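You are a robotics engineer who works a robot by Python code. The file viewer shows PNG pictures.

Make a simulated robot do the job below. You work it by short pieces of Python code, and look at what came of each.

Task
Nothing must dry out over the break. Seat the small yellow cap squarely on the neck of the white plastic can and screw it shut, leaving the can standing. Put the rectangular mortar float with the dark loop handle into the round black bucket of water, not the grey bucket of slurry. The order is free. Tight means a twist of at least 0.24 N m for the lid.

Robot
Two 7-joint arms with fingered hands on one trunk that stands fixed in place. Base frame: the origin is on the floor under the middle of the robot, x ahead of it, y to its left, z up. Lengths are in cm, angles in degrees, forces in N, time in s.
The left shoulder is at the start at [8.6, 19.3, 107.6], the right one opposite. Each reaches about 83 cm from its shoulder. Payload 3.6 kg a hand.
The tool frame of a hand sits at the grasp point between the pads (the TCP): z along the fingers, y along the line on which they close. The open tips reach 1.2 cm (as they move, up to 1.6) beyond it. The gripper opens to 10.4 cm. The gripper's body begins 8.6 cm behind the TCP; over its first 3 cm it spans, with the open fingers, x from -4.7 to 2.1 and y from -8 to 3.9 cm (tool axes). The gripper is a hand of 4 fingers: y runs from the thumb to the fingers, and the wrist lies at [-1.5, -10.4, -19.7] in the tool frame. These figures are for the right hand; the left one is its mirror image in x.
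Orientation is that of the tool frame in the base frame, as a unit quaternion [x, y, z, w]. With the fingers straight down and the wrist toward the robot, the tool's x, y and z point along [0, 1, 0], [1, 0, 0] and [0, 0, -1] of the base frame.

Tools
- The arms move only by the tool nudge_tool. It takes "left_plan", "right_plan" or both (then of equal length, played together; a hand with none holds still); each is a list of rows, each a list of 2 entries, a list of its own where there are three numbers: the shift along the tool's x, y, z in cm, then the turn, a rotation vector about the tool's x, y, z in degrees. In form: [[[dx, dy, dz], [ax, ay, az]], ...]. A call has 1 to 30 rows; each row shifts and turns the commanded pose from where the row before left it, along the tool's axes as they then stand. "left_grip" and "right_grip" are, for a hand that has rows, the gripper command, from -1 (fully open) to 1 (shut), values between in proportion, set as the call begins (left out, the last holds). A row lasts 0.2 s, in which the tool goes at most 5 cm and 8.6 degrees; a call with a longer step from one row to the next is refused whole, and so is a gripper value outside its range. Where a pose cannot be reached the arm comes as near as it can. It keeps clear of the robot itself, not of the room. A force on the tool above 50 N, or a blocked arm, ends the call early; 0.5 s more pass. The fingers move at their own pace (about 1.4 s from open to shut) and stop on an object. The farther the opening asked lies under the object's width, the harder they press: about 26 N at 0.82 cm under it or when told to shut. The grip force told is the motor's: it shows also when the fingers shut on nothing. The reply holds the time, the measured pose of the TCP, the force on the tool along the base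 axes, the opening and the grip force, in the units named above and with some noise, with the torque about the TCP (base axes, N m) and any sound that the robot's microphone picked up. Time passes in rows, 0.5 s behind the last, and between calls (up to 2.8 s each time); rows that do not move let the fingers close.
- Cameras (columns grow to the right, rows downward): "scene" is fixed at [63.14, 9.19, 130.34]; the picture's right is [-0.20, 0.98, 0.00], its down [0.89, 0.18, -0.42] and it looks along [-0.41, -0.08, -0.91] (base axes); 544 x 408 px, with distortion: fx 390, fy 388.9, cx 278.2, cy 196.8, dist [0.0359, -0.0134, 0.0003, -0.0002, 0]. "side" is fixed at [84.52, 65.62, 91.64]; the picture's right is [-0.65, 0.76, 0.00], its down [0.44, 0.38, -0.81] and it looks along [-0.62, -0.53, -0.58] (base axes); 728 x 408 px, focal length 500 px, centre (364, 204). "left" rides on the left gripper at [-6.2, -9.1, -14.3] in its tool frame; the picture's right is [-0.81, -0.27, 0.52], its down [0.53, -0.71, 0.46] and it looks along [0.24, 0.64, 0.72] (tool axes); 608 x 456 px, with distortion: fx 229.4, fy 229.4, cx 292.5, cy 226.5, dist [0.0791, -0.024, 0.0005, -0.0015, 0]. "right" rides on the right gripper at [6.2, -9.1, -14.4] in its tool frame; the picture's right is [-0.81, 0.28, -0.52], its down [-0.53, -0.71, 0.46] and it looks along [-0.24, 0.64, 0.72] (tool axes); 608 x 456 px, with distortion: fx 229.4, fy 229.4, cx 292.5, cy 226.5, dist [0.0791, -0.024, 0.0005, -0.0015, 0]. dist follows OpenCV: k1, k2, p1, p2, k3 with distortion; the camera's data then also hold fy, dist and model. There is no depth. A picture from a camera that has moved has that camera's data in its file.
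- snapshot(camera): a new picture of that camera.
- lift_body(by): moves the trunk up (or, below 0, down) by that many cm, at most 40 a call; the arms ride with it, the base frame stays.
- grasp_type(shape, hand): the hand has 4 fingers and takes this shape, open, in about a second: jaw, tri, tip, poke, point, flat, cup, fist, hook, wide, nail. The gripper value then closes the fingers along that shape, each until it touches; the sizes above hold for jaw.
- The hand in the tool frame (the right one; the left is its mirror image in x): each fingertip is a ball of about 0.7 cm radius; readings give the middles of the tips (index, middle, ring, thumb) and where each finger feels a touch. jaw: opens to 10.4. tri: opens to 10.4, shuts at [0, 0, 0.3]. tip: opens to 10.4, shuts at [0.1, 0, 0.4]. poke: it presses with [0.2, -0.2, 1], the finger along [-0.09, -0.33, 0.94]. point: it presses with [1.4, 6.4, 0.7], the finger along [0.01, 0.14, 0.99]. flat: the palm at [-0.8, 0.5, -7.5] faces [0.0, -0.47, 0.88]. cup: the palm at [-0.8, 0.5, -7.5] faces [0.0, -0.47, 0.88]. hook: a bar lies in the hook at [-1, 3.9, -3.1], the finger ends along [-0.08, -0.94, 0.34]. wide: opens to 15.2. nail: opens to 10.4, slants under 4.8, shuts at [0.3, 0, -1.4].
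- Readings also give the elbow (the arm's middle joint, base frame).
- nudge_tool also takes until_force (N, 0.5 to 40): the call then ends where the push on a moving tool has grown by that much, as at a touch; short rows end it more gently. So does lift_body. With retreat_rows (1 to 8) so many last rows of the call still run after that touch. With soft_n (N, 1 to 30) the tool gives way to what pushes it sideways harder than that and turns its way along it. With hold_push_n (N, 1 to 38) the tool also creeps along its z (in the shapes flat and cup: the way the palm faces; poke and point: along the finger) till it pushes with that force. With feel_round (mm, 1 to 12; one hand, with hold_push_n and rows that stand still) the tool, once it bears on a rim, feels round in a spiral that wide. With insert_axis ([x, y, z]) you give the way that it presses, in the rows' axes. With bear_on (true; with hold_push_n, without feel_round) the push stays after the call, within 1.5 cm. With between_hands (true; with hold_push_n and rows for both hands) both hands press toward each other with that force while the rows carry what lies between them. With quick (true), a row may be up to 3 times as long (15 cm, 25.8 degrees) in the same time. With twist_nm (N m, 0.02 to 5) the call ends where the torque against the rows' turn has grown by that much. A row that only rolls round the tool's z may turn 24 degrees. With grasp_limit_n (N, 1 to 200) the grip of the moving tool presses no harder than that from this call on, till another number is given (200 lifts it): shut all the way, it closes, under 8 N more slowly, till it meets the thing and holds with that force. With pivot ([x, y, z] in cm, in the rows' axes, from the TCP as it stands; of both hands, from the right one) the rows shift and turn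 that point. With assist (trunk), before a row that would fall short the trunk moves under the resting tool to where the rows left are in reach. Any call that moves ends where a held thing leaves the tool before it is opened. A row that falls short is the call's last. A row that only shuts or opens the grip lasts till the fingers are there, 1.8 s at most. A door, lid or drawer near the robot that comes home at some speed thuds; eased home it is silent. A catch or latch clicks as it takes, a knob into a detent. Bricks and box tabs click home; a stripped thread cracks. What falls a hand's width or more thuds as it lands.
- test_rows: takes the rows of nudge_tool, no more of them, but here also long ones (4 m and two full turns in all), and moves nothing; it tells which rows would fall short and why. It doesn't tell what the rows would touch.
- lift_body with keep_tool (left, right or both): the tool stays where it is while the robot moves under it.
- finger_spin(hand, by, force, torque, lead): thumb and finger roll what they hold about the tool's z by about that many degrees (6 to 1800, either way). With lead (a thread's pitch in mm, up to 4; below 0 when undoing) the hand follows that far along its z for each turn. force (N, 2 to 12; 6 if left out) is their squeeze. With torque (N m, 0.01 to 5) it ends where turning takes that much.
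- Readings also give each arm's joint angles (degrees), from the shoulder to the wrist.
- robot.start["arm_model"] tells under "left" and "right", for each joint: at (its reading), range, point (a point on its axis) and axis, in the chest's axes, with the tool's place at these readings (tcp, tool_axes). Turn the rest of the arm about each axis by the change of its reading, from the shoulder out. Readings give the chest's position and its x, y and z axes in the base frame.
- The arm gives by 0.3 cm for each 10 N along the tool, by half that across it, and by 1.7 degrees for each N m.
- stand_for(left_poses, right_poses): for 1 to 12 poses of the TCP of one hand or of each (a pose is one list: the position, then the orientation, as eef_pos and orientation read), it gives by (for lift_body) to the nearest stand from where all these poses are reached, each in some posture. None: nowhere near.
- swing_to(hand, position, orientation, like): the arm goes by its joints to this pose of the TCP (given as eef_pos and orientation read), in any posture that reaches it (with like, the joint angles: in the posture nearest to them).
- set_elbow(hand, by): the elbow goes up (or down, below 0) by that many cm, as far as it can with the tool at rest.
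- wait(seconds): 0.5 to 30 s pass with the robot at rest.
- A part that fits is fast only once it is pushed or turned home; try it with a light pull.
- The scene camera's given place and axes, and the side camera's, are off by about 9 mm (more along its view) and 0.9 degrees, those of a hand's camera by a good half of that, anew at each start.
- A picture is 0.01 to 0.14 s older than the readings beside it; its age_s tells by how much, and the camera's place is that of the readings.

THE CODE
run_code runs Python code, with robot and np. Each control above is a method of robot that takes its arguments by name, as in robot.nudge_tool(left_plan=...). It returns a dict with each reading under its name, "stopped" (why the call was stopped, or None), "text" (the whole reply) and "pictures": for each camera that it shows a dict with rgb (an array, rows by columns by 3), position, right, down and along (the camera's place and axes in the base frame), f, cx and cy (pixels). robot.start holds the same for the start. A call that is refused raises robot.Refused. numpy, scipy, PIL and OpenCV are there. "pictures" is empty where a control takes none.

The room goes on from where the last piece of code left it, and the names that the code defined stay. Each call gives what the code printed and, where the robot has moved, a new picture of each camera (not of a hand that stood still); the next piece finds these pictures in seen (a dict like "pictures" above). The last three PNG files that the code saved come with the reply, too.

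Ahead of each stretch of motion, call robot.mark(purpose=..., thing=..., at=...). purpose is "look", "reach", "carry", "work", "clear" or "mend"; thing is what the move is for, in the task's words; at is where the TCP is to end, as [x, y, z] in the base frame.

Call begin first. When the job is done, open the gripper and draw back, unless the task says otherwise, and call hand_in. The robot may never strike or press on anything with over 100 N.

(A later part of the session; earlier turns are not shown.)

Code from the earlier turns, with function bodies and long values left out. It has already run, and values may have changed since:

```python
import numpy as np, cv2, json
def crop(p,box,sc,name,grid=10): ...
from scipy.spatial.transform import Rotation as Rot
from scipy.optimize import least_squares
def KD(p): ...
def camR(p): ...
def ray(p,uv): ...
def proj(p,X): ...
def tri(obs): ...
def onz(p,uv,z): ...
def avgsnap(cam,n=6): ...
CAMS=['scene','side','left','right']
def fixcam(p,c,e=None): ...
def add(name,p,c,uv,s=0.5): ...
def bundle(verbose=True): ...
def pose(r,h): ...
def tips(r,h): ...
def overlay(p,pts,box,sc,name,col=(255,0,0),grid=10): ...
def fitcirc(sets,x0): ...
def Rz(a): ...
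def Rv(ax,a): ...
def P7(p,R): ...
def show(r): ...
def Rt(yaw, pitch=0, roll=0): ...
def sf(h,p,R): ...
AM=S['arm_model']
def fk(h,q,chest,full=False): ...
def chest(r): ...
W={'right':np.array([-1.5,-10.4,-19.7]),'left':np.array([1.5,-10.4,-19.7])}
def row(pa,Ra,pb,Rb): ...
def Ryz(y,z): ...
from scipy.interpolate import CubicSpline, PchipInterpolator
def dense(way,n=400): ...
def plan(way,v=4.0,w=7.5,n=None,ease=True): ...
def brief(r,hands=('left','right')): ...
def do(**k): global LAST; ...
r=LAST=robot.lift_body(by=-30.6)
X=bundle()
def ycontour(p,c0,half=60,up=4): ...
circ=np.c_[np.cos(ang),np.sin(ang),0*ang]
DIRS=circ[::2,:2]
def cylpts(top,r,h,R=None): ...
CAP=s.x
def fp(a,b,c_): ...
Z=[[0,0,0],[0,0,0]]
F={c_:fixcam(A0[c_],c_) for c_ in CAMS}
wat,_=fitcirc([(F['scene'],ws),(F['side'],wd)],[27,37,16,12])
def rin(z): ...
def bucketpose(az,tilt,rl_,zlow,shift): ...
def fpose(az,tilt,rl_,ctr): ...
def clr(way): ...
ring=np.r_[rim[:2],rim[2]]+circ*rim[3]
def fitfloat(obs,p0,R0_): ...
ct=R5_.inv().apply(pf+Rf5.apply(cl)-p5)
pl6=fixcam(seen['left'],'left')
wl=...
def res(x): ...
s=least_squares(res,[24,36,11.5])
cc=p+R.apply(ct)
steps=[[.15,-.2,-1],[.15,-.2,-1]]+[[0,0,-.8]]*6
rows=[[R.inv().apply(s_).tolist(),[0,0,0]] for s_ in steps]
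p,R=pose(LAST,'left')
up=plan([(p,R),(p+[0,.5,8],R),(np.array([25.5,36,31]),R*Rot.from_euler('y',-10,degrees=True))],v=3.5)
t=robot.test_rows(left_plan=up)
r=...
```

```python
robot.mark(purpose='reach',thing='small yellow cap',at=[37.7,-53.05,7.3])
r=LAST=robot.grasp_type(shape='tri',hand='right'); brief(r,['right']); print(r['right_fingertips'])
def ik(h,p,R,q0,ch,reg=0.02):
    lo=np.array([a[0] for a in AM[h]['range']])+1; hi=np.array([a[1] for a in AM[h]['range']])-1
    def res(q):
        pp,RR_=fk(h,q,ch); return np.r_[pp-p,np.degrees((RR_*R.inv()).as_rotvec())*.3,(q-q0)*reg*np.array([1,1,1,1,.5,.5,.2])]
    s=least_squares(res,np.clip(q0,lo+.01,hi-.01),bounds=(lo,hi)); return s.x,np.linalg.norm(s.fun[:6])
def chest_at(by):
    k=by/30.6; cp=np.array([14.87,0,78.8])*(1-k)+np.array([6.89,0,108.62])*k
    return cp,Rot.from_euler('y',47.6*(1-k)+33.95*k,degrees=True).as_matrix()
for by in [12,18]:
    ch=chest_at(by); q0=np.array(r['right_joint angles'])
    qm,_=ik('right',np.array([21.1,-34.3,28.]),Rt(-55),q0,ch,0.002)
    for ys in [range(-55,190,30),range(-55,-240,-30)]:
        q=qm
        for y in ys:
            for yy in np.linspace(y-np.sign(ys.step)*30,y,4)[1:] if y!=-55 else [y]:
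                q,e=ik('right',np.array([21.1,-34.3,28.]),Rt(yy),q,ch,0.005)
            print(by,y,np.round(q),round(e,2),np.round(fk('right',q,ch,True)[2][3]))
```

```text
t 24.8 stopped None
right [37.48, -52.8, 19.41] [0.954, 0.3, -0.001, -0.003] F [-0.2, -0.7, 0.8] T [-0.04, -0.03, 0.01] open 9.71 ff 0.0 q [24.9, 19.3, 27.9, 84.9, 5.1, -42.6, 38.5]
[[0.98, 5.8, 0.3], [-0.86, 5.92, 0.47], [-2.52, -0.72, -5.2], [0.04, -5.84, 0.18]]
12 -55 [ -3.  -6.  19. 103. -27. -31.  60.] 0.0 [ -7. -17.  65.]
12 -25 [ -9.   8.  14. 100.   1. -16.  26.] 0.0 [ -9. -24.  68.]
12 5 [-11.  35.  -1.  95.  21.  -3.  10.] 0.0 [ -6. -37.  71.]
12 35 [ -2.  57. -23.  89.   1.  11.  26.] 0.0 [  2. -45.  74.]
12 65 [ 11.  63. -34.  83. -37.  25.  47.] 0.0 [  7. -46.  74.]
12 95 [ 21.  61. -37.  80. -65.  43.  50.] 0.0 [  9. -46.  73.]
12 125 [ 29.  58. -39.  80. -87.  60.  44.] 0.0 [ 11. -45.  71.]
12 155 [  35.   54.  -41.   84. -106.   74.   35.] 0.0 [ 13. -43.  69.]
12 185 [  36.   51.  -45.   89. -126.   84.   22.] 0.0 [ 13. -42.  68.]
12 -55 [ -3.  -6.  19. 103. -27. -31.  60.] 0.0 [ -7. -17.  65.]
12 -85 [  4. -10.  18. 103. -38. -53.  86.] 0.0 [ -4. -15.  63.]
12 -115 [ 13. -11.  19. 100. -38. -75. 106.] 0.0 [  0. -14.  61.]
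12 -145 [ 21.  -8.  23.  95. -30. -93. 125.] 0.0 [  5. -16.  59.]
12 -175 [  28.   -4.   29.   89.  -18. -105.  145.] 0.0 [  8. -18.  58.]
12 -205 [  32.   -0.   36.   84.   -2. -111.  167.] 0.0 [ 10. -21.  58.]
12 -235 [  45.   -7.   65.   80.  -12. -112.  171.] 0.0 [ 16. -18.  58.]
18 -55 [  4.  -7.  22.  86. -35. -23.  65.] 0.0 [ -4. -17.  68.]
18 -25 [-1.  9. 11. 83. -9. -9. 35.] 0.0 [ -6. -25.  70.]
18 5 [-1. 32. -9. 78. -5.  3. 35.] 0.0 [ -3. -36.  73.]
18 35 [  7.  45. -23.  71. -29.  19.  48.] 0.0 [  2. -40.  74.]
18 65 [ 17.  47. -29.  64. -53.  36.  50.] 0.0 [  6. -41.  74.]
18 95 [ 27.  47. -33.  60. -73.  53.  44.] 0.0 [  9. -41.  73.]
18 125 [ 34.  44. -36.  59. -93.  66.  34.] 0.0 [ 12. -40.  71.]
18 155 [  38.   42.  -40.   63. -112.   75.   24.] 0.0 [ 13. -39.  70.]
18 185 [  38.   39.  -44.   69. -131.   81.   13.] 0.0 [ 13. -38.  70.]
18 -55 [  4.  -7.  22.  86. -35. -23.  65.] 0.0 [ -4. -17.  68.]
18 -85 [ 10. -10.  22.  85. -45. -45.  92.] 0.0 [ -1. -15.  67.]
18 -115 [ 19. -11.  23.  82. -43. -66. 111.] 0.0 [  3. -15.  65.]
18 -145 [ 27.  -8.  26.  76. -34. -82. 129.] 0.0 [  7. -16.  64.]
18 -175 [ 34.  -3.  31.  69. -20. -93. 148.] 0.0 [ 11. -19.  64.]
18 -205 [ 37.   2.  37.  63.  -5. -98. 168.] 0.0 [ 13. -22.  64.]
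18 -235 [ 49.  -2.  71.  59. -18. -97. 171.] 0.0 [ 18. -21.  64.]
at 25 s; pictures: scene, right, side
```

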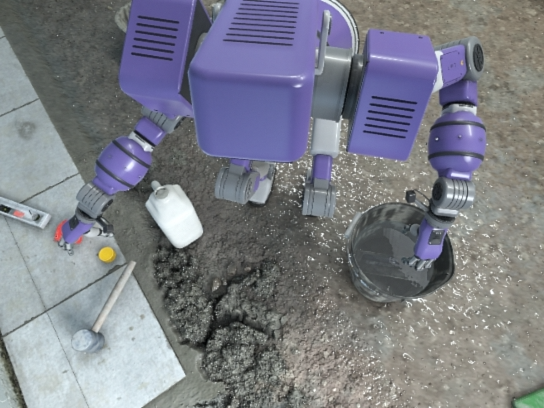

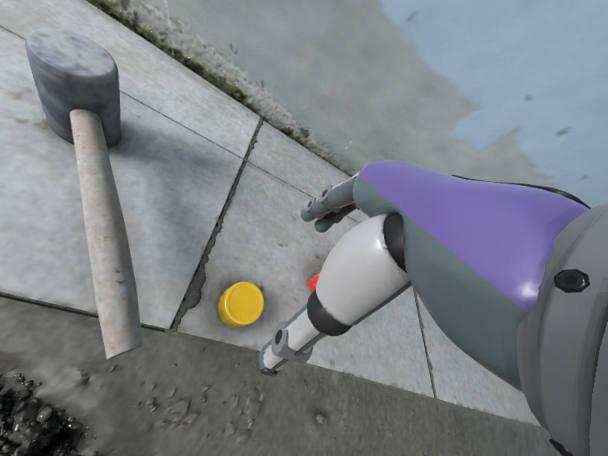

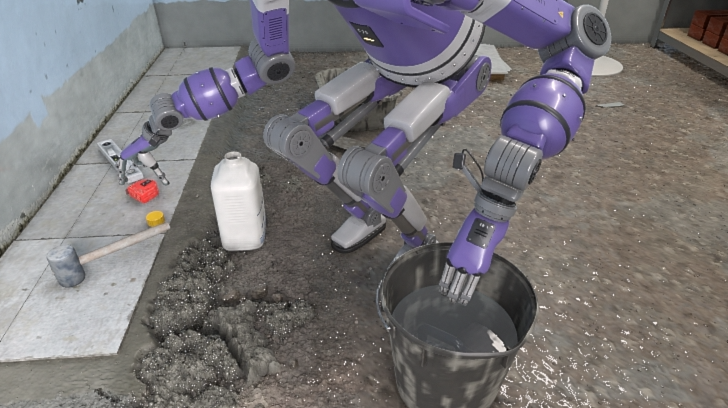

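```python
capc=np.array([37.72,-53.07,7.75]); RC=Rt(-55)
pC=np.r_[capc[:2],7.35]-RC.apply([0.05,0,0])
rr=plan([pose(LAST,'right'),(pC,RC)],v=2.8)
t=robot.test_rows(right_plan=rr); show(t)
if 'every row' in t['text']:
    robot.mark(purpose='reach',thing='small yellow cap',at=pC.tolist())
    r=do(right_plan=rr,right_grip=-0.3); brief(r,['right']); print(r['right_fingertips']); R8=r
    A8={c_:avgsnap(c_,3) for c_ in ['right','side','scene']}
    p8=fixcam(A8['right'],'right')
    overlay(p8,np.r_[cylpts(CAP[:3],CAP[3],CAP[4])[::2],tips(r,'right')],(220,190,380,380),6,'a.png')
    overlay(fixcam(A8['side'],'side'),tips(r,'right'),(110,160,200,240),10,'b.png')
    p,R=pose(r,'right'); print(R.inv().apply(capc-p),R.apply([0,0,1]))
```

```text
every row is in reach
right fingertips at the last pose, as now bent (base frame): [[41.7, -57.5, 7.1], [40.3, -58.5, 7.0], [35.2, -54.0, 12.9], [34.2, -48.3, 7.2]]
t 28.6 stopped None
right [37.69, -53.08, 7.56] [0.954, 0.301, 0.0, 0.001] F [-0.2, -0.1, -0.2] T [0.02, -0.02, 0.03] open 6.76 ff 0.1 q [43.7, 19.2, 25.8, 40.9, -4.6, -14.1, 38.6]
[[0.87, 4.13, 0.4], [-0.88, 4.09, 0.45], [-2.47, -0.68, -5.53], [-0.02, -4.23, 0.32]]
[ 0.03  0.01 -0.19] [ 0. -0. -1.]
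at 29 s; pictures: scene, right, side, a.png, b.png
```

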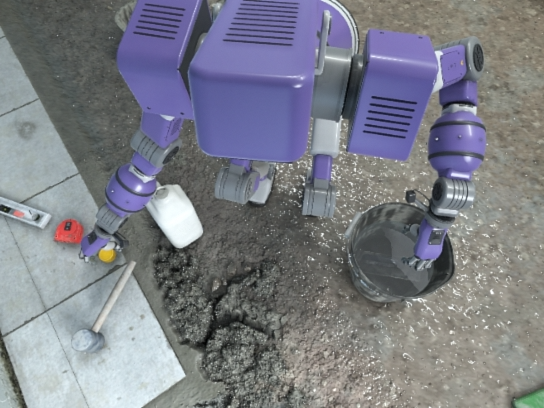

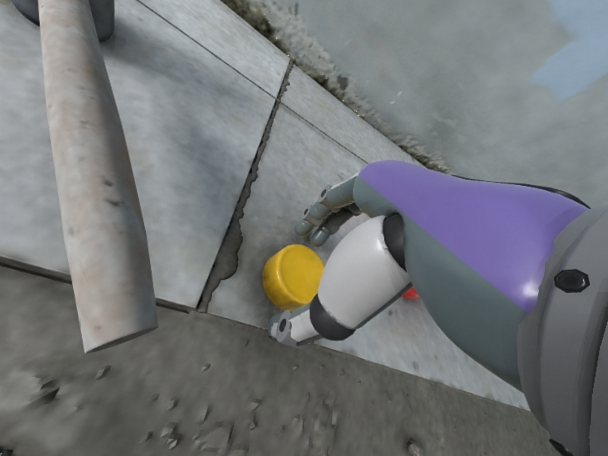

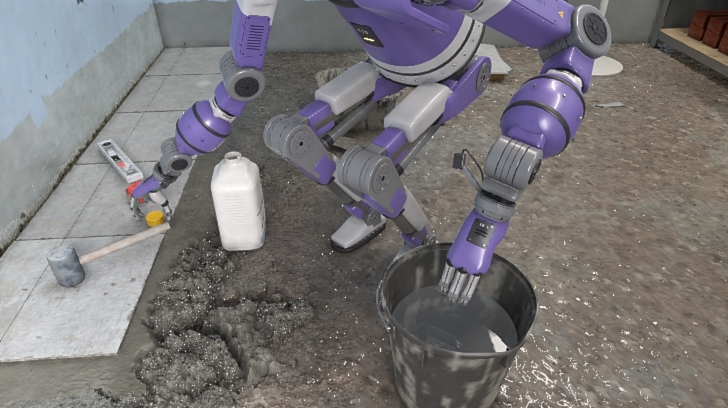

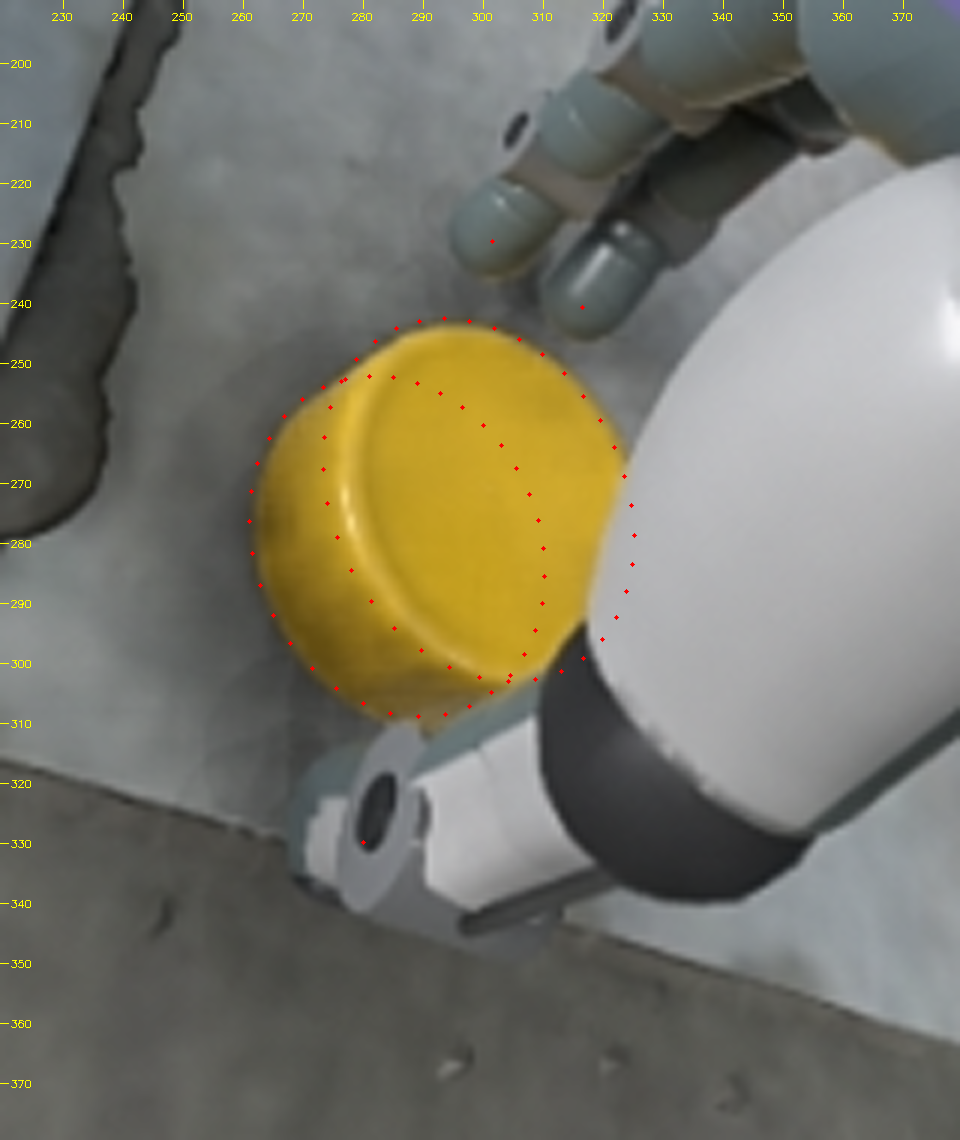

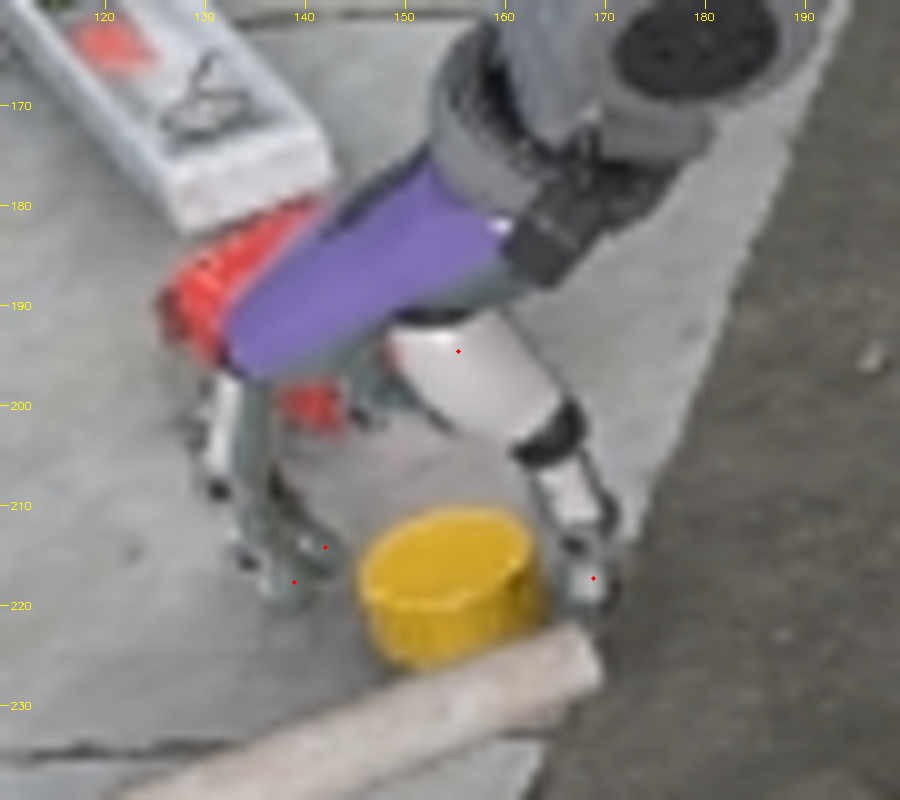

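```python
robot.mark(purpose='reach',thing='small yellow cap',at=[37.7,-53.08,7.3])
r=do(right_plan=[[[0,0,.25],[0,0,0]]]+[Z]*5,right_grip=1); show(r); R9=r
A9={c_:avgsnap(c_,3) for c_ in ['right','side']}
overlay(fixcam(A9['right'],'right'),np.r_[cylpts(CAP[:3],CAP[3],CAP[4])[::2],tips(r,'right')],(220,190,380,380),6,'a.png')
overlay(fixcam(A9['side'],'side'),tips(r,'right'),(110,160,200,240),10,'b.png')
```

```text
t: 30.2
left_eef_pos: [25.42, 35.76, 31.06]
left_orientation: [0.616, 0.772, -0.154, -0.015]
left_contact_force: [0.0, -0.2, 0.1]
left_mean force: [-0.24, -0.15, 0.01]
left_torque: [-0.02, -0.05, 0.0]
left_opening: 6.14
left_finger_force: 0.0
left_shape: jaw
left_fingertips: [[-0.59, 3.73, 0.46], [1.12, 3.67, 0.43], [2.81, 3.77, -0.04], [-0.02, -3.86, 0.3]]
left_joint angles: [-17.3, 28.7, 30.1, 126.1, 48.9, -47.6, 7.8]
left_elbow: [-6.9, 35.59, 64.04]
right_eef_pos: [37.65, -53.13, 7.26]
right_orientation: [0.954, 0.301, -0.002, 0.002]
right_contact_force: [0.6, 1.1, 0.1]
right_mean force: [-0.01, 0.05, 0.1]
right_torque: [0.03, 0.03, 0.0]
right_opening: 4.0
right_finger_force: 26.3
right_shape: tri
right_fingertips: [[0.91, 2.63, 0.42], [-0.9, 2.6, 0.25], [-2.5, -0.69, -5.8], [0.0, -2.96, 0.27]]
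right_touch: [[0.77, 2.18, 0.37], [-0.85, 2.14, 0.32], -, [0.1, -2.38, 0.27]]
right_joint angles: [44.9, 19.4, 26.1, 38.4, -5.3, -12.8, 38.6]
right_elbow: [17.61, -30.77, 48.44]
right joints allow a turn about the tool's z of: [50.0, -10.0]
trunk travel left (down, up): [0.0, 53.6]
chest position: [14.88, -0.11, 78.83]
chest axes: [[0.6748, 0.0, -0.738], [0.0, 1.0, 0.0], [0.738, 0.0, 0.6748]]
at 30 s; pictures: scene, right, side, a.png, b.png
```

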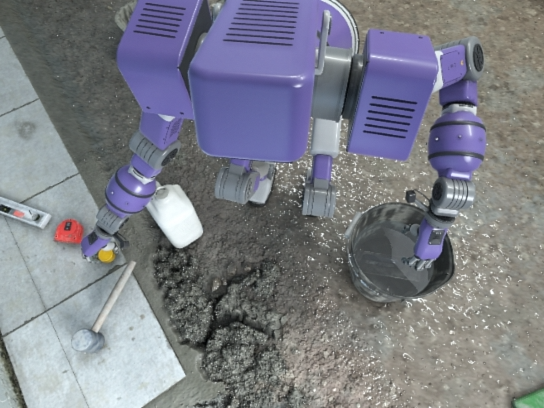

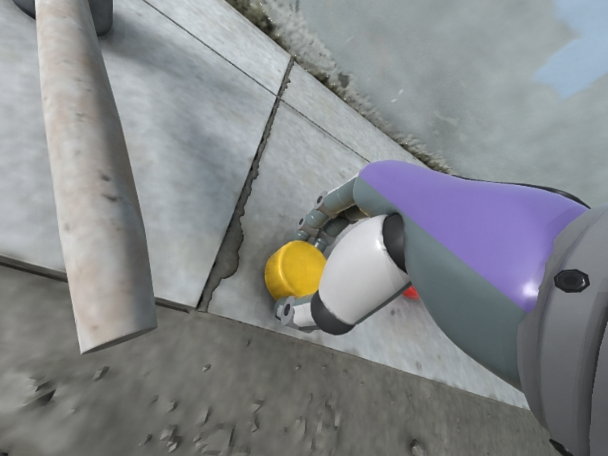

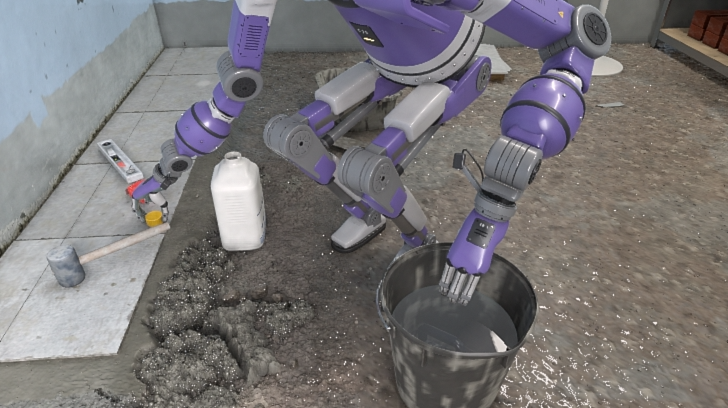

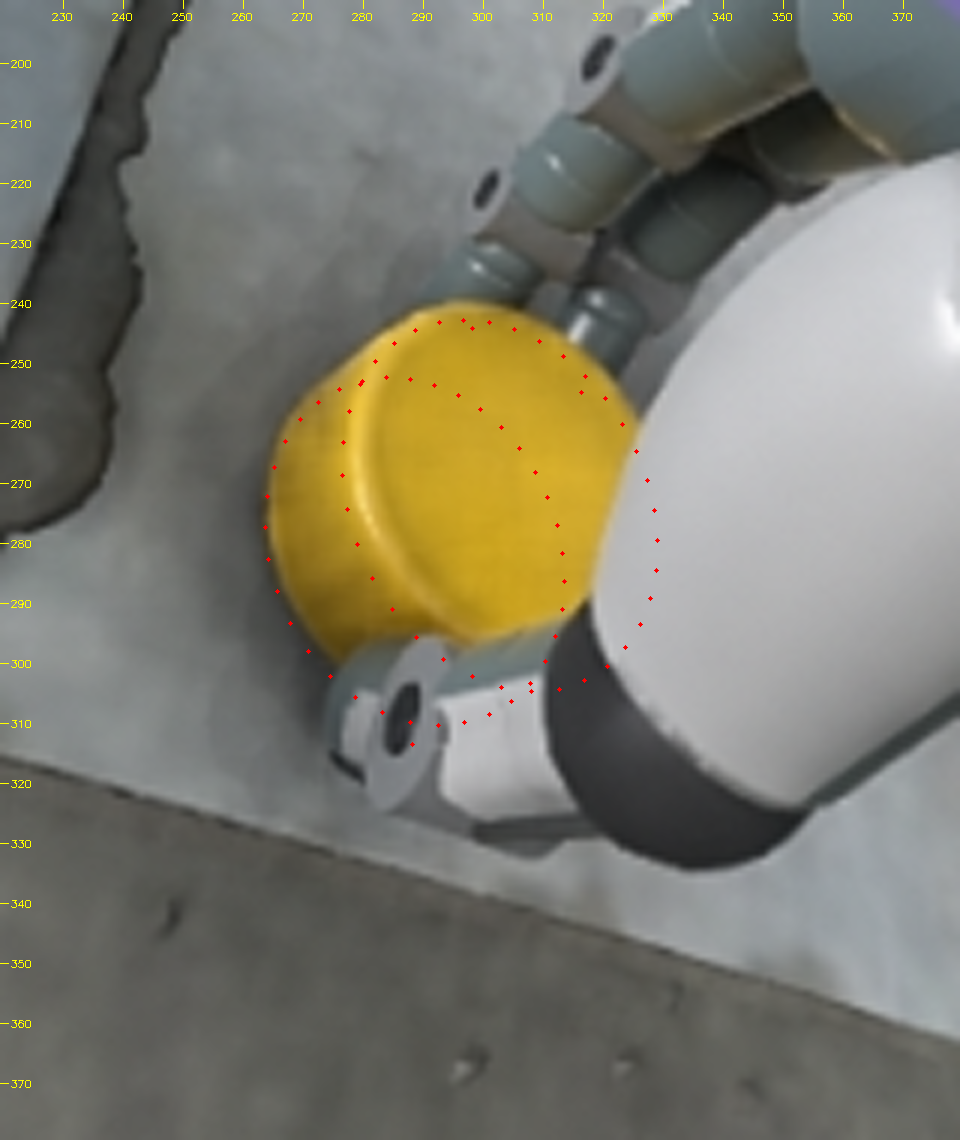

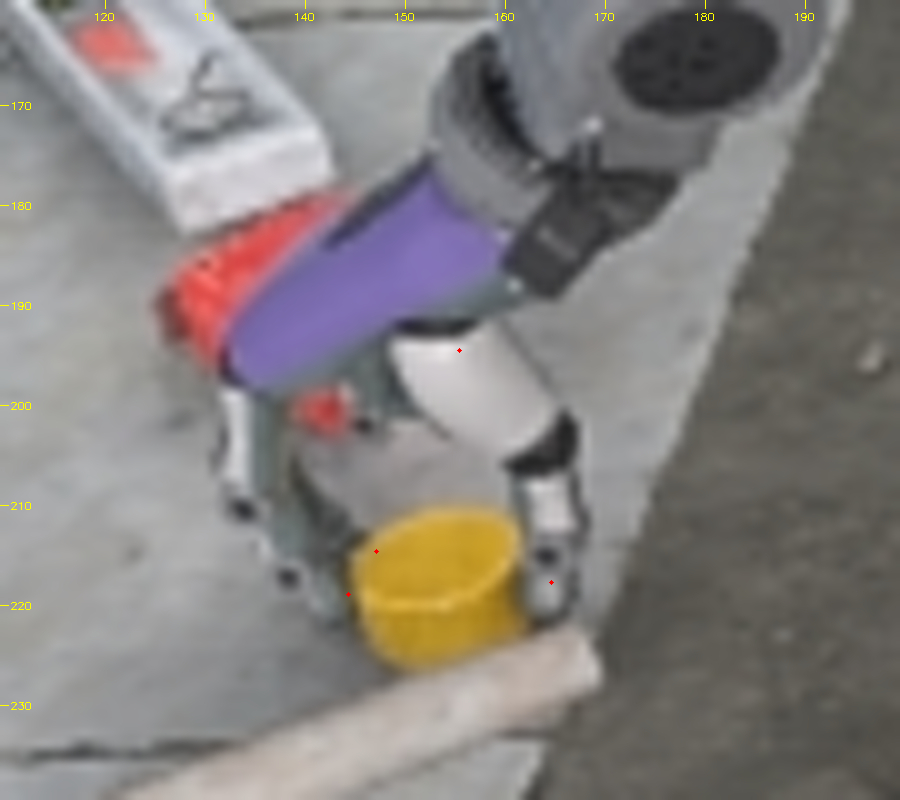

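```python
nk=X['neck']
for y in [180,150,120,60,0,-30,-60,-90,-120,-150,-180]:
    print(y,sf('right',[nk[0],nk[1],28],Rt(y)),end='; ')
print()
for ys in [range(150,-121,-30),range(180,-91,-30),range(120,-181,-30),range(180,-151,-30)]:
    print(ys,robot.stand_for(right_poses=[P7([nk[0],nk[1],27.5],Rt(y)) for y in ys])['by'])
for by in [12,15,18,20]:
    cp,cR=chest_at(by); shR=cp+cR@np.array([2,-19.26,0])
    print(by,shR,[round(np.linalg.norm(np.array([nk[0],nk[1],26.5])+Rt(y).apply(W['right'])-shR),1) for y in [180,150,120,90]],np.linalg.norm(np.array([37.65,-53.1,7.26+by])+RC.apply(W['right'])-shR))
```

```text
180 0.0; 150 0.0; 120 0.0; 60 0.0; 0 0.0; -30 0.0; -60 0.0; -90 0.0; -120 0.0; -150 0.0; -180 0.0; 
range(150, -121, -30) 0.0
range(180, -91, -30) 0.0
range(120, -181, -30) 0.0
range(180, -151, -30) 0.0
12 [ 13.22 -19.26  89.15] [np.float64(48.6), np.float64(50.2), np.float64(50.9), np.float64(50.8)] 59.17331254405706
15 [ 12.47 -19.26  92.11] [np.float64(51.5), np.float64(53.0), np.float64(53.7), np.float64(53.5)] 59.361416854640346
18 [ 11.72 -19.26  95.07] [np.float64(54.4), np.float64(55.8), np.float64(56.4), np.float64(56.2)] 59.55929578957719
20 [ 11.22 -19.26  97.04] [np.float64(56.4), np.float64(57.7), np.float64(58.3), np.float64(58.0)] 59.696606869559375
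at 30 s; pictures: scene, side
```

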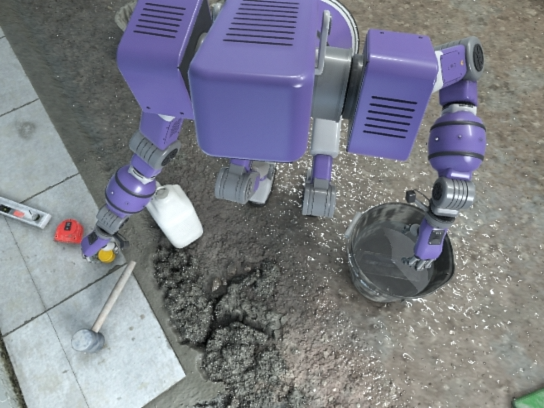

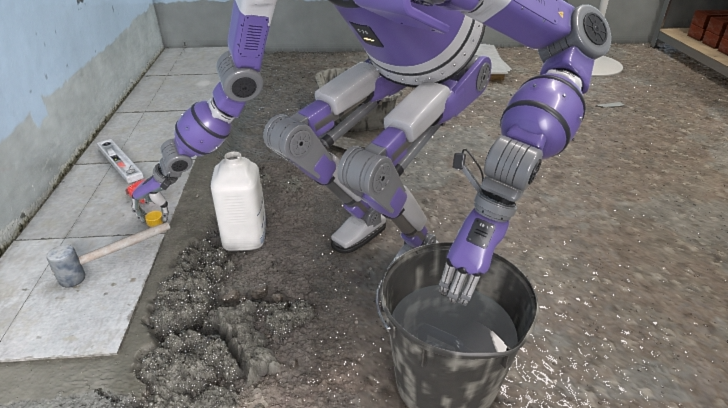

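```python
def carry_way(y1,zh=32.5):
    p0,R0_=pose(LAST,'right'); y0=-55; out=[(p0,R0_)]
    pts=np.array([p0,p0+[0,0,8],[36,-51,24],[29,-43,33.5],[nk[0],nk[1],zh]]); t=np.r_[0,np.cumsum(np.linalg.norm(np.diff(pts,axis=0),axis=1))]; t/=t[-1]
    f=PchipInterpolator(t,pts)
    ss=np.linspace(0,1,13)[1:]
    for s_ in ss:
        k=np.clip((s_-.1)/.9,0,1); out.append((f(s_),Rt(y0+(y1-y0)*k)))
    return out
for y1,y2 in [(170,-190),(120,-200),(60,-200)]:
    w=carry_way(y1); rows=[row(*w[i],*w[i+1]) for i in range(len(w)-1)]+[[[0,0,4.8],[0,0,0]]]
    n=(y1-y2)//30; rows+=[[[0,0,0],[0,0,30]]]*n
    print(y1,len(rows)); show(robot.test_rows(right_plan=rows))
```

```text
170 25
right hand would fall short: row 24, 25 (row 24: the arm would meet the robot's body; short by 0.0 cm and 11.0 degrees; another posture of the arm reaches the last pose; with assist the robot looks for a place from which the rows are in reach)
right fingertips at the last pose, as now bent (base frame): [[18.3, -34.8, 27.1], [18.6, -33.0, 27.2], [22.1, -32.0, 33.4], [23.9, -34.9, 27.3]]
120 23
right hand would fall short: row 23 (row 23: the arm would meet the robot's body; short by 0.0 cm and 30.0 degrees; another posture of the arm reaches the last pose; with assist the robot looks for a place from which the rows are in reach)
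right fingertips at the last pose, as now bent (base frame): [[18.5, -35.2, 27.1], [18.5, -33.4, 27.2], [21.7, -31.9, 33.4], [24.0, -34.4, 27.3]]
60 21
right hand would fall short: row 21 (row 21: the arm would meet the robot's body; short by 0.0 cm and 30.0 degrees; another posture of the arm reaches the last pose; with assist the robot looks for a place from which the rows are in reach)
right fingertips at the last pose, as now bent (base frame): [[18.4, -35.2, 27.1], [18.4, -33.4, 27.2], [21.7, -31.9, 33.4], [23.9, -34.3, 27.3]]
at 30 s; pictures: scene, side
```

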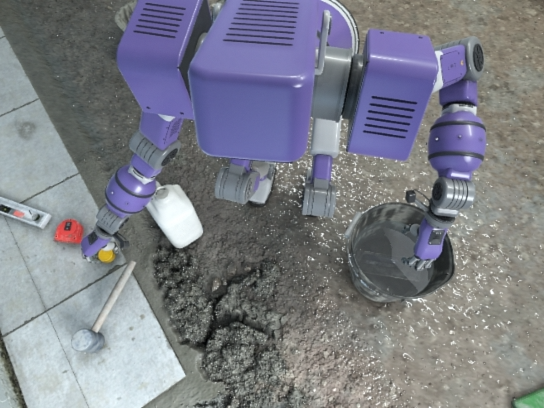

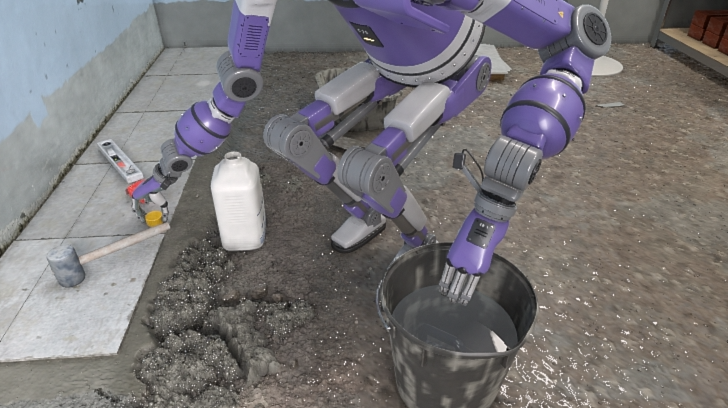

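```python
robot.mark(purpose='carry',thing='small yellow cap',at=[float(nk[0]),float(nk[1]),27.8])
r=LAST=robot.lift_body(by=15); show(r); R10=r
A10={c_:avgsnap(c_,3) for c_ in CAMS}
def carry_way(y1,zh=32.0):
    p0,R0_=pose(LAST,'right'); y0=-55; out=[(p0,R0_)]
    pts=np.array([p0,[35.5,-50.5,28.5],[29,-43,33.],[nk[0],nk[1],zh]]); t=np.r_[0,np.cumsum(np.linalg.norm(np.diff(pts,axis=0),axis=1))]; t/=t[-1]
    f=PchipInterpolator(t,pts)
    for s_ in np.linspace(0,1,11)[1:]: out.append((f(s_),Rt(y0+(y1-y0)*s_)))
    return out
for y1,y2 in [(180,-210),(150,-210),(120,-210)]:
    w=carry_way(y1); rows=[row(*w[i],*w[i+1]) for i in range(len(w)-1)]+[[[0,0,4.3],[0,0,0]]]
    n=(y1-y2)//30; rows+=[[[0,0,0],[0,0,30]]]*n
    print(y1,len(rows)); show(robot.test_rows(right_plan=rows))
overlay(fixcam(A10['right'],'right'),np.r_[tips(r,'right')],(220,190,380,380),6,'a.png')
```

```text
t: 32.6
left_eef_pos: [25.5, 35.8, 45.89]
left_orientation: [0.616, 0.772, -0.155, -0.015]
left_contact_force: [0.5, -0.1, 0.3]
left_torque: [-0.01, 0.04, -0.04]
left_opening: 6.14
left_finger_force: 0.1
left_shape: jaw
left_fingertips: [[-0.59, 3.73, 0.46], [1.12, 3.67, 0.43], [2.81, 3.77, -0.04], [-0.02, -3.86, 0.3]]
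left_joint angles: [-18.7, 36.9, 27.6, 125.7, 46.9, -49.1, 17.4]
left_elbow: [-7.22, 38.95, 77.29]
right_eef_pos: [37.66, -53.21, 22.14]
right_orientation: [0.954, 0.301, -0.001, 0.002]
right_contact_force: [-0.8, -0.4, 0.2]
right_torque: [-0.03, -0.03, -0.01]
right_opening: 3.75
right_finger_force: 18.2
right_shape: tri
right_fingertips: [[0.91, 2.63, 0.42], [-0.9, 2.6, 0.25], [-2.44, -0.4, -6.63], [0.0, -2.96, 0.27]]
right_touch: [[0.92, 2.2, 0.38], [-0.62, 2.21, 0.32], -, [0.05, -2.46, 0.28]]
right_joint angles: [46.5, 17.8, 33.1, 35.3, -6.9, -14.2, 29.9]
right_elbow: [16.97, -29.93, 62.39]
trunk travel left (down, up): [-15.0, 38.6]
chest position: [10.93, -0.05, 92.81]
chest axes: [[0.7385, 0.0, -0.6743], [0.0, 1.0, 0.0], [0.6743, 0.0, 0.7385]]
180 24
every row is in reach
right fingertips at the last pose, as now bent (base frame): [[18.4, -33.7, 27.3], [19.3, -32.2, 27.4], [22.7, -32.3, 34.3], [23.6, -35.7, 27.4]]
150 23
every row is in reach
right fingertips at the last pose, as now bent (base frame): [[18.4, -33.7, 27.3], [19.3, -32.2, 27.4], [22.7, -32.3, 34.3], [23.6, -35.7, 27.4]]
120 22
every row is in reach
right fingertips at the last pose, as now bent (base frame): [[18.4, -33.7, 27.3], [19.3, -32.2, 27.4], [22.7, -32.3, 34.3], [23.6, -35.7, 27.4]]
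at 33 s; pictures: scene, right, left, side, a.png
```

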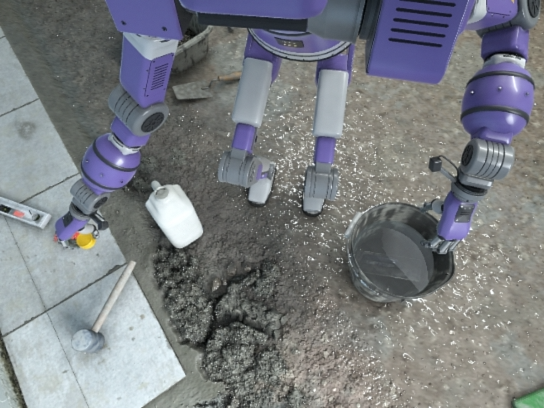

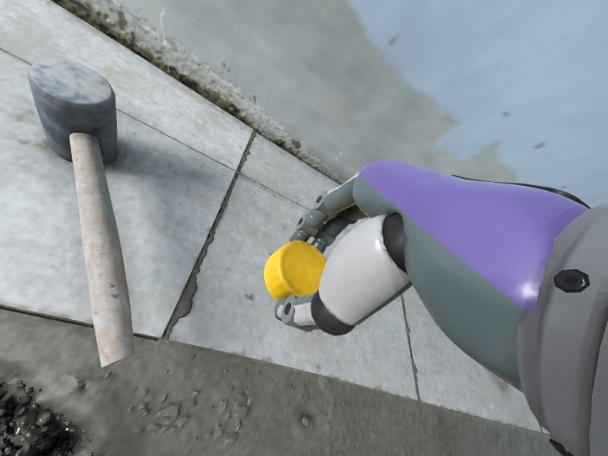

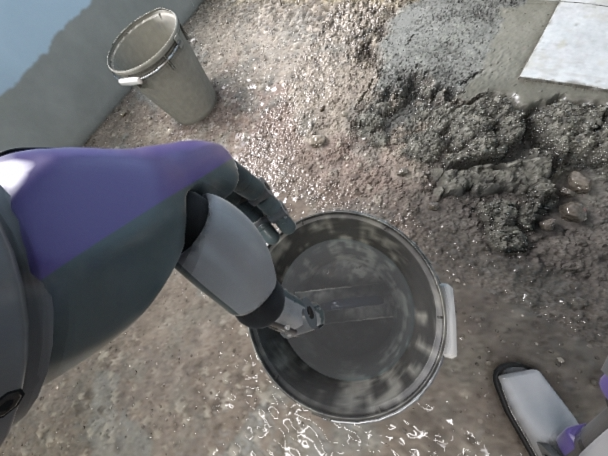

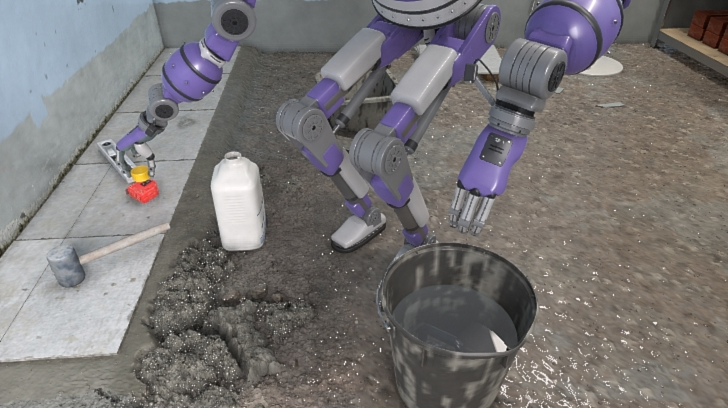

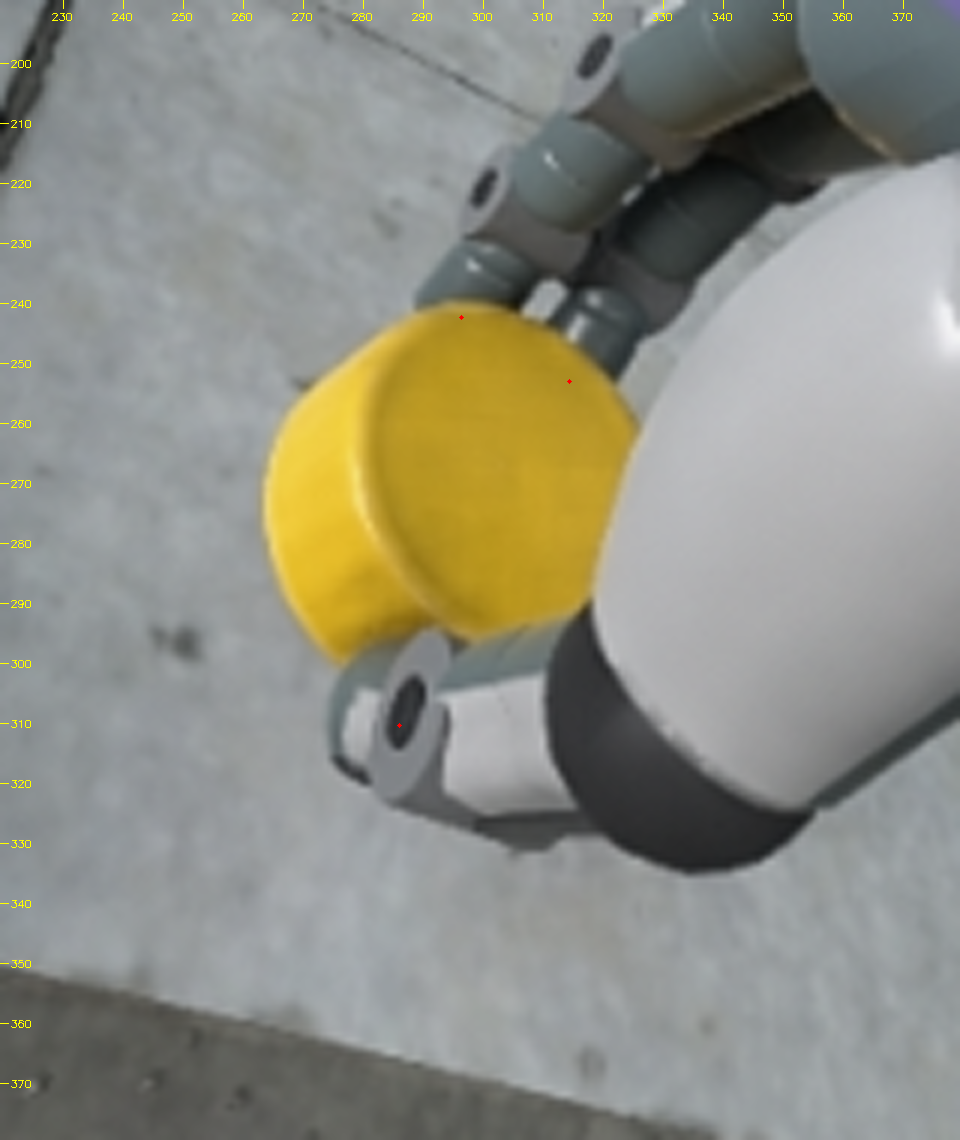

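```python
p0,R0_=pose(LAST,'right'); y1=165; zh=32.5
pts=np.array([p0,[35.5,-50.5,28.5],[29,-43,33.],[nk[0],nk[1],zh]]); t=np.r_[0,np.cumsum(np.linalg.norm(np.diff(pts,axis=0),axis=1))]; t/=t[-1]
f=PchipInterpolator(t,pts)
k=np.ones(29); k[0]=.45;k[1]=.85;k[-1]=.3;k[-2]=.65;k[-3]=.9; ss=np.r_[0,np.cumsum(k)]/k.sum()
w=[(p0,R0_)]+[(f(s_),Rt(-55+(y1+55)*s_)) for s_ in ss[1:]]
rows=[row(*w[i],*w[i+1]) for i in range(len(w)-1)]; print(max(np.linalg.norm(r_[1]) for r_ in rows))
t=robot.test_rows(right_plan=rows); show(t)
if 'every row' in t['text']:
    robot.mark(purpose='carry',thing='small yellow cap',at=[float(nk[0]),float(nk[1]),27.8])
    r=do(right_plan=rows); show(r); R11=r
    A11={c_:avgsnap(c_,5) for c_ in ['right','side','scene']}
    nring=nk+circ[::2]*2.1
    overlay(fixcam(A11['right'],'right'),nring,(200,200,380,380),6,'a.png')
    p,R=pose(r,'right')
    overlay(fixcam(A11['side'],'side'),np.r_[nring[::2],cylpts(p+[0,0,.5],2.33,2.05)[::4]],(195,110,275,180),12,'b.png')
```

```text
8.103130755064488
every row is in reach
right fingertips at the last pose, as now bent (base frame): [[18.4, -34.4, 32.0], [18.8, -32.7, 32.2], [22.1, -31.9, 39.1], [23.9, -35.0, 32.2]]
t: 38.7
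left_eef_pos: [25.48, 35.81, 45.93]
left_orientation: [0.616, 0.772, -0.155, -0.014]
left_contact_force: [0.1, -0.3, 0.1]
left_torque: [-0.02, 0.01, -0.01]
left_opening: 6.14
left_finger_force: 0.0
left_shape: jaw
left_fingertips: [[-0.59, 3.73, 0.46], [1.12, 3.67, 0.43], [2.81, 3.77, -0.04], [-0.02, -3.86, 0.3]]
left_joint angles: [-18.7, 36.8, 27.6, 125.6, 46.9, -49.0, 17.3]
left_elbow: [-7.22, 38.95, 77.29]
right_eef_pos: [21.1, -34.2, 32.51]
right_orientation: [-0.608, 0.794, 0.001, 0.004]
right_contact_force: [0.1, -0.2, -0.5]
right_torque: [0.01, 0.02, -0.01]
right_opening: 3.63
right_finger_force: 18.2
right_shape: tri
right_fingertips: [[0.91, 2.63, 0.42], [-0.99, 2.58, 0.39], [-2.44, -0.4, -6.63], [0.1, -2.82, 0.29]]
right_touch: [[0.99, 2.25, 0.45], [-0.79, 2.25, 0.34], -, [0.09, -2.47, 0.29]]
right_joint angles: [89.0, 60.6, -119.1, 89.5, -83.9, 49.9, 37.0]
right_elbow: [24.23, -45.02, 78.43]
right joints allow a turn about the tool's z of: [140.0, -110.0]
trunk travel left (down, up): [-15.0, 38.6]
chest position: [10.96, -0.02, 92.91]
chest axes: [[0.739, 0.0, -0.6737], [0.0, 1.0, 0.0], [0.6737, 0.0, 0.739]]
at 39 s; pictures: scene, right, side, a.png, b.png
```

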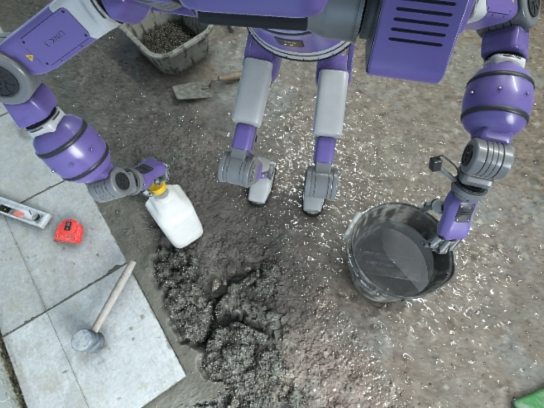

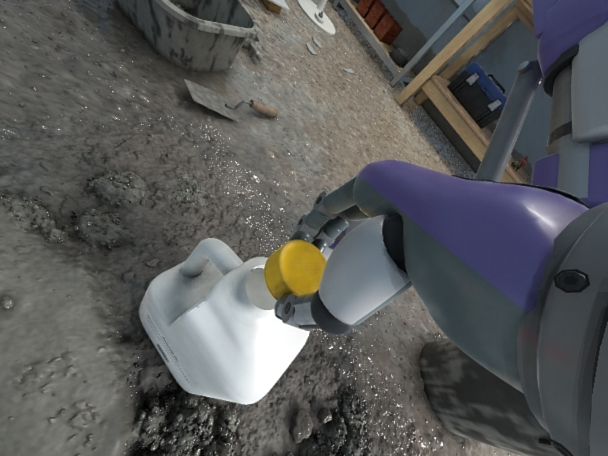

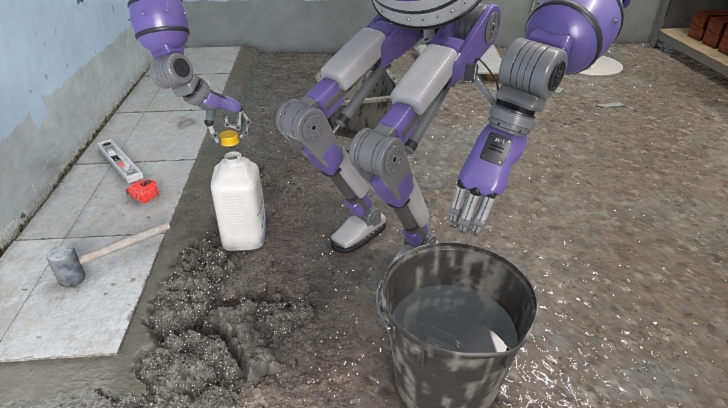

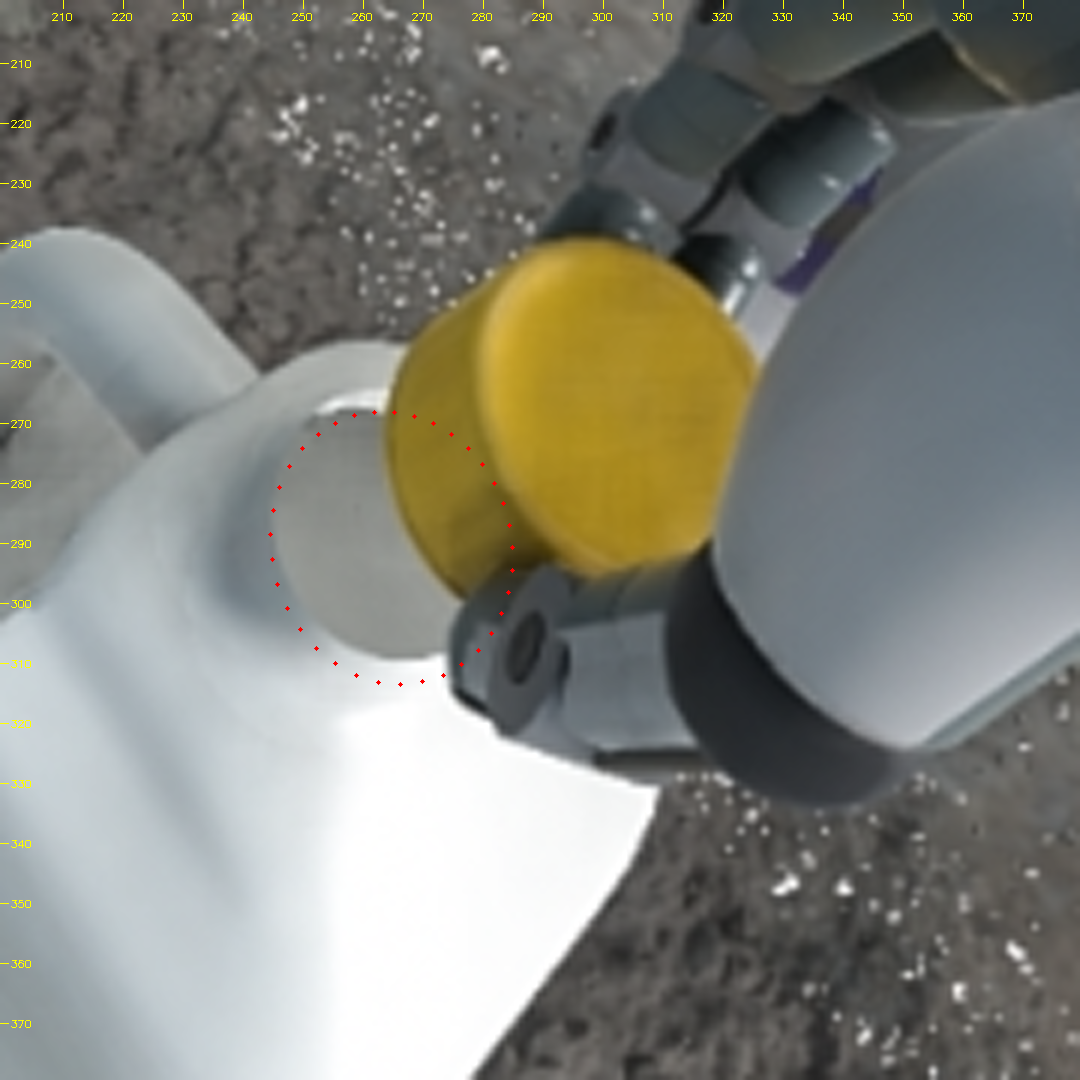

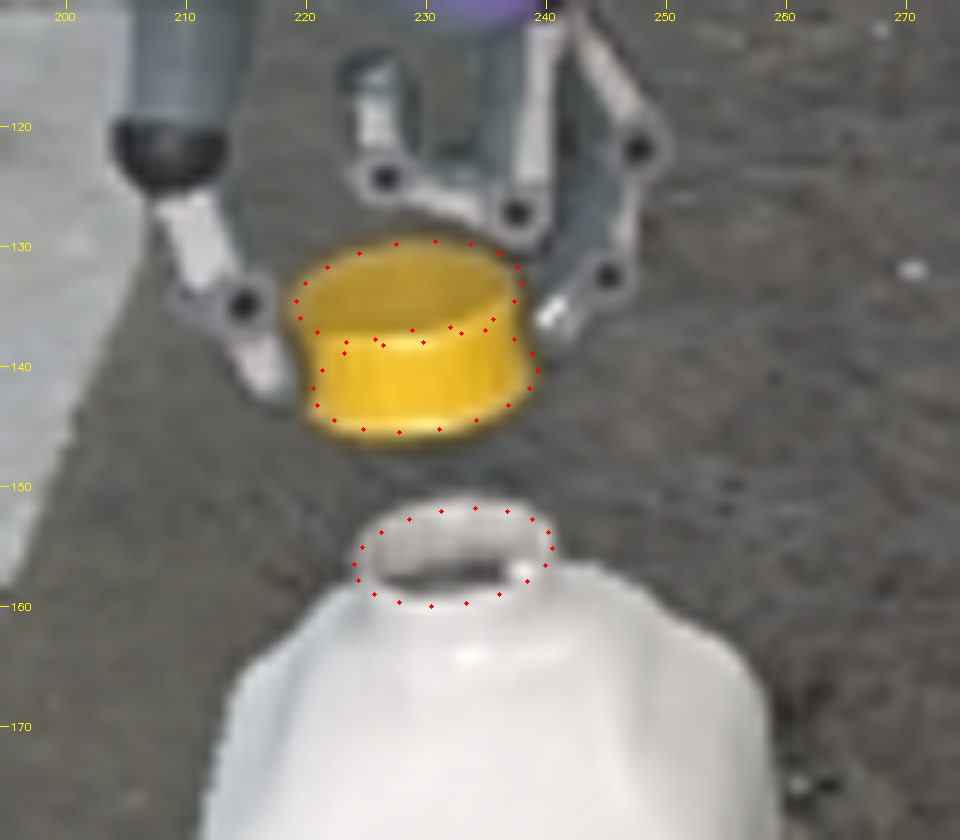

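```python
p11=fixcam(A11['right'],'right'); s11=fixcam(A11['side'],'side'); c11=fixcam(A11['scene'],'scene')
q=dict(p11); g=p11['rgb'].astype(float); q['rgb']=np.clip((g-120)*2.6,0,255).astype(np.uint8)
ne=[(259.5,267.5),(254.5,268.7),(247.8,276.2),(244.8,287.8),(247,297),(254.5,305.3),(261.2,308.7),(267.8,309.5),(272.8,309)]
for z in [26.3,26.6,26.9]:
    s=least_squares(lambda x:np.array([np.linalg.norm(onz(p11,uv,z)[:2]-x[:2])-x[2] for uv in ne]),[21,-34,2]); print(z,s.x,np.abs(s.fun).max())
    if z==26.6: nfit=s.x
overlay(q,np.r_[nfit[:2],26.6]+circ[::2]*nfit[2],(225,250,300,330),12,'a.png')
# cap pose in the hand from outlines
p,R=pose(R11,'right')
def sup(pic,c0,half): return (ycontour(pic,c0,half)@DIRS.T).max(0)+.12
su_r=sup(p11,(295,270),45); su_s=sup(s11,(229,137),18)
dang=np.degrees(np.arctan2(DIRS[:,1],DIRS[:,0]))%360; ok=(dang>=160)&(dang<=310)
def res(x):
    pts=cylpts(x[:3],2.35,x[3])
    return np.r_[((proj(p11,pts)@DIRS.T).max(0)-su_r)[ok]*.5,(proj(s11,pts)@DIRS.T).max(0)-su_s]
s=least_squares(res,list(p+[0,0,.5])+[2.05]); print('cap top',s.x,np.abs(s.fun).max(),'tool',R.inv().apply(s.x[:3]-p))
# hand camera only, height known from the pick
s2=least_squares(lambda x:((proj(p11,cylpts([x[0],x[1],p[2]+.6],2.33,2.1))@DIRS.T).max(0)-su_r)[ok],p[:2]); print(s2.x,R.inv().apply(np.r_[s2.x,p[2]+.6]-p),np.abs(s2.fun).max())
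print('tool z',R.apply([0,0,1]))
print(tri([(p11,proj(p11,np.r_[nfit[:2],26.6])[0]),(s11,(232.4,155.1)),(F['right'],(193.2,335.4))]))
```

```text
26.3 [ 20.8  -34.26   2.04] 0.05757015096201634
26.6 [ 20.91 -34.39   2.01] 0.056713164333668686
26.9 [ 21.02 -34.52   1.98] 0.055856138082771345
cap top [ 21.16 -34.25  33.04   2.25] 0.7643328753081562 tool [ 0.03 -0.07 -0.53]
[ 21.11 -34.31] [ 0.1  -0.03 -0.6 ] 0.6169316239052183
tool z [ 0.01  0.01 -1.  ]
(array([ 21.02, -34.38,  26.75]), [[0.7, 0.8], [-0.0, 0.0], [0.2, 0.6]])
at 39 s; pictures: a.png
```

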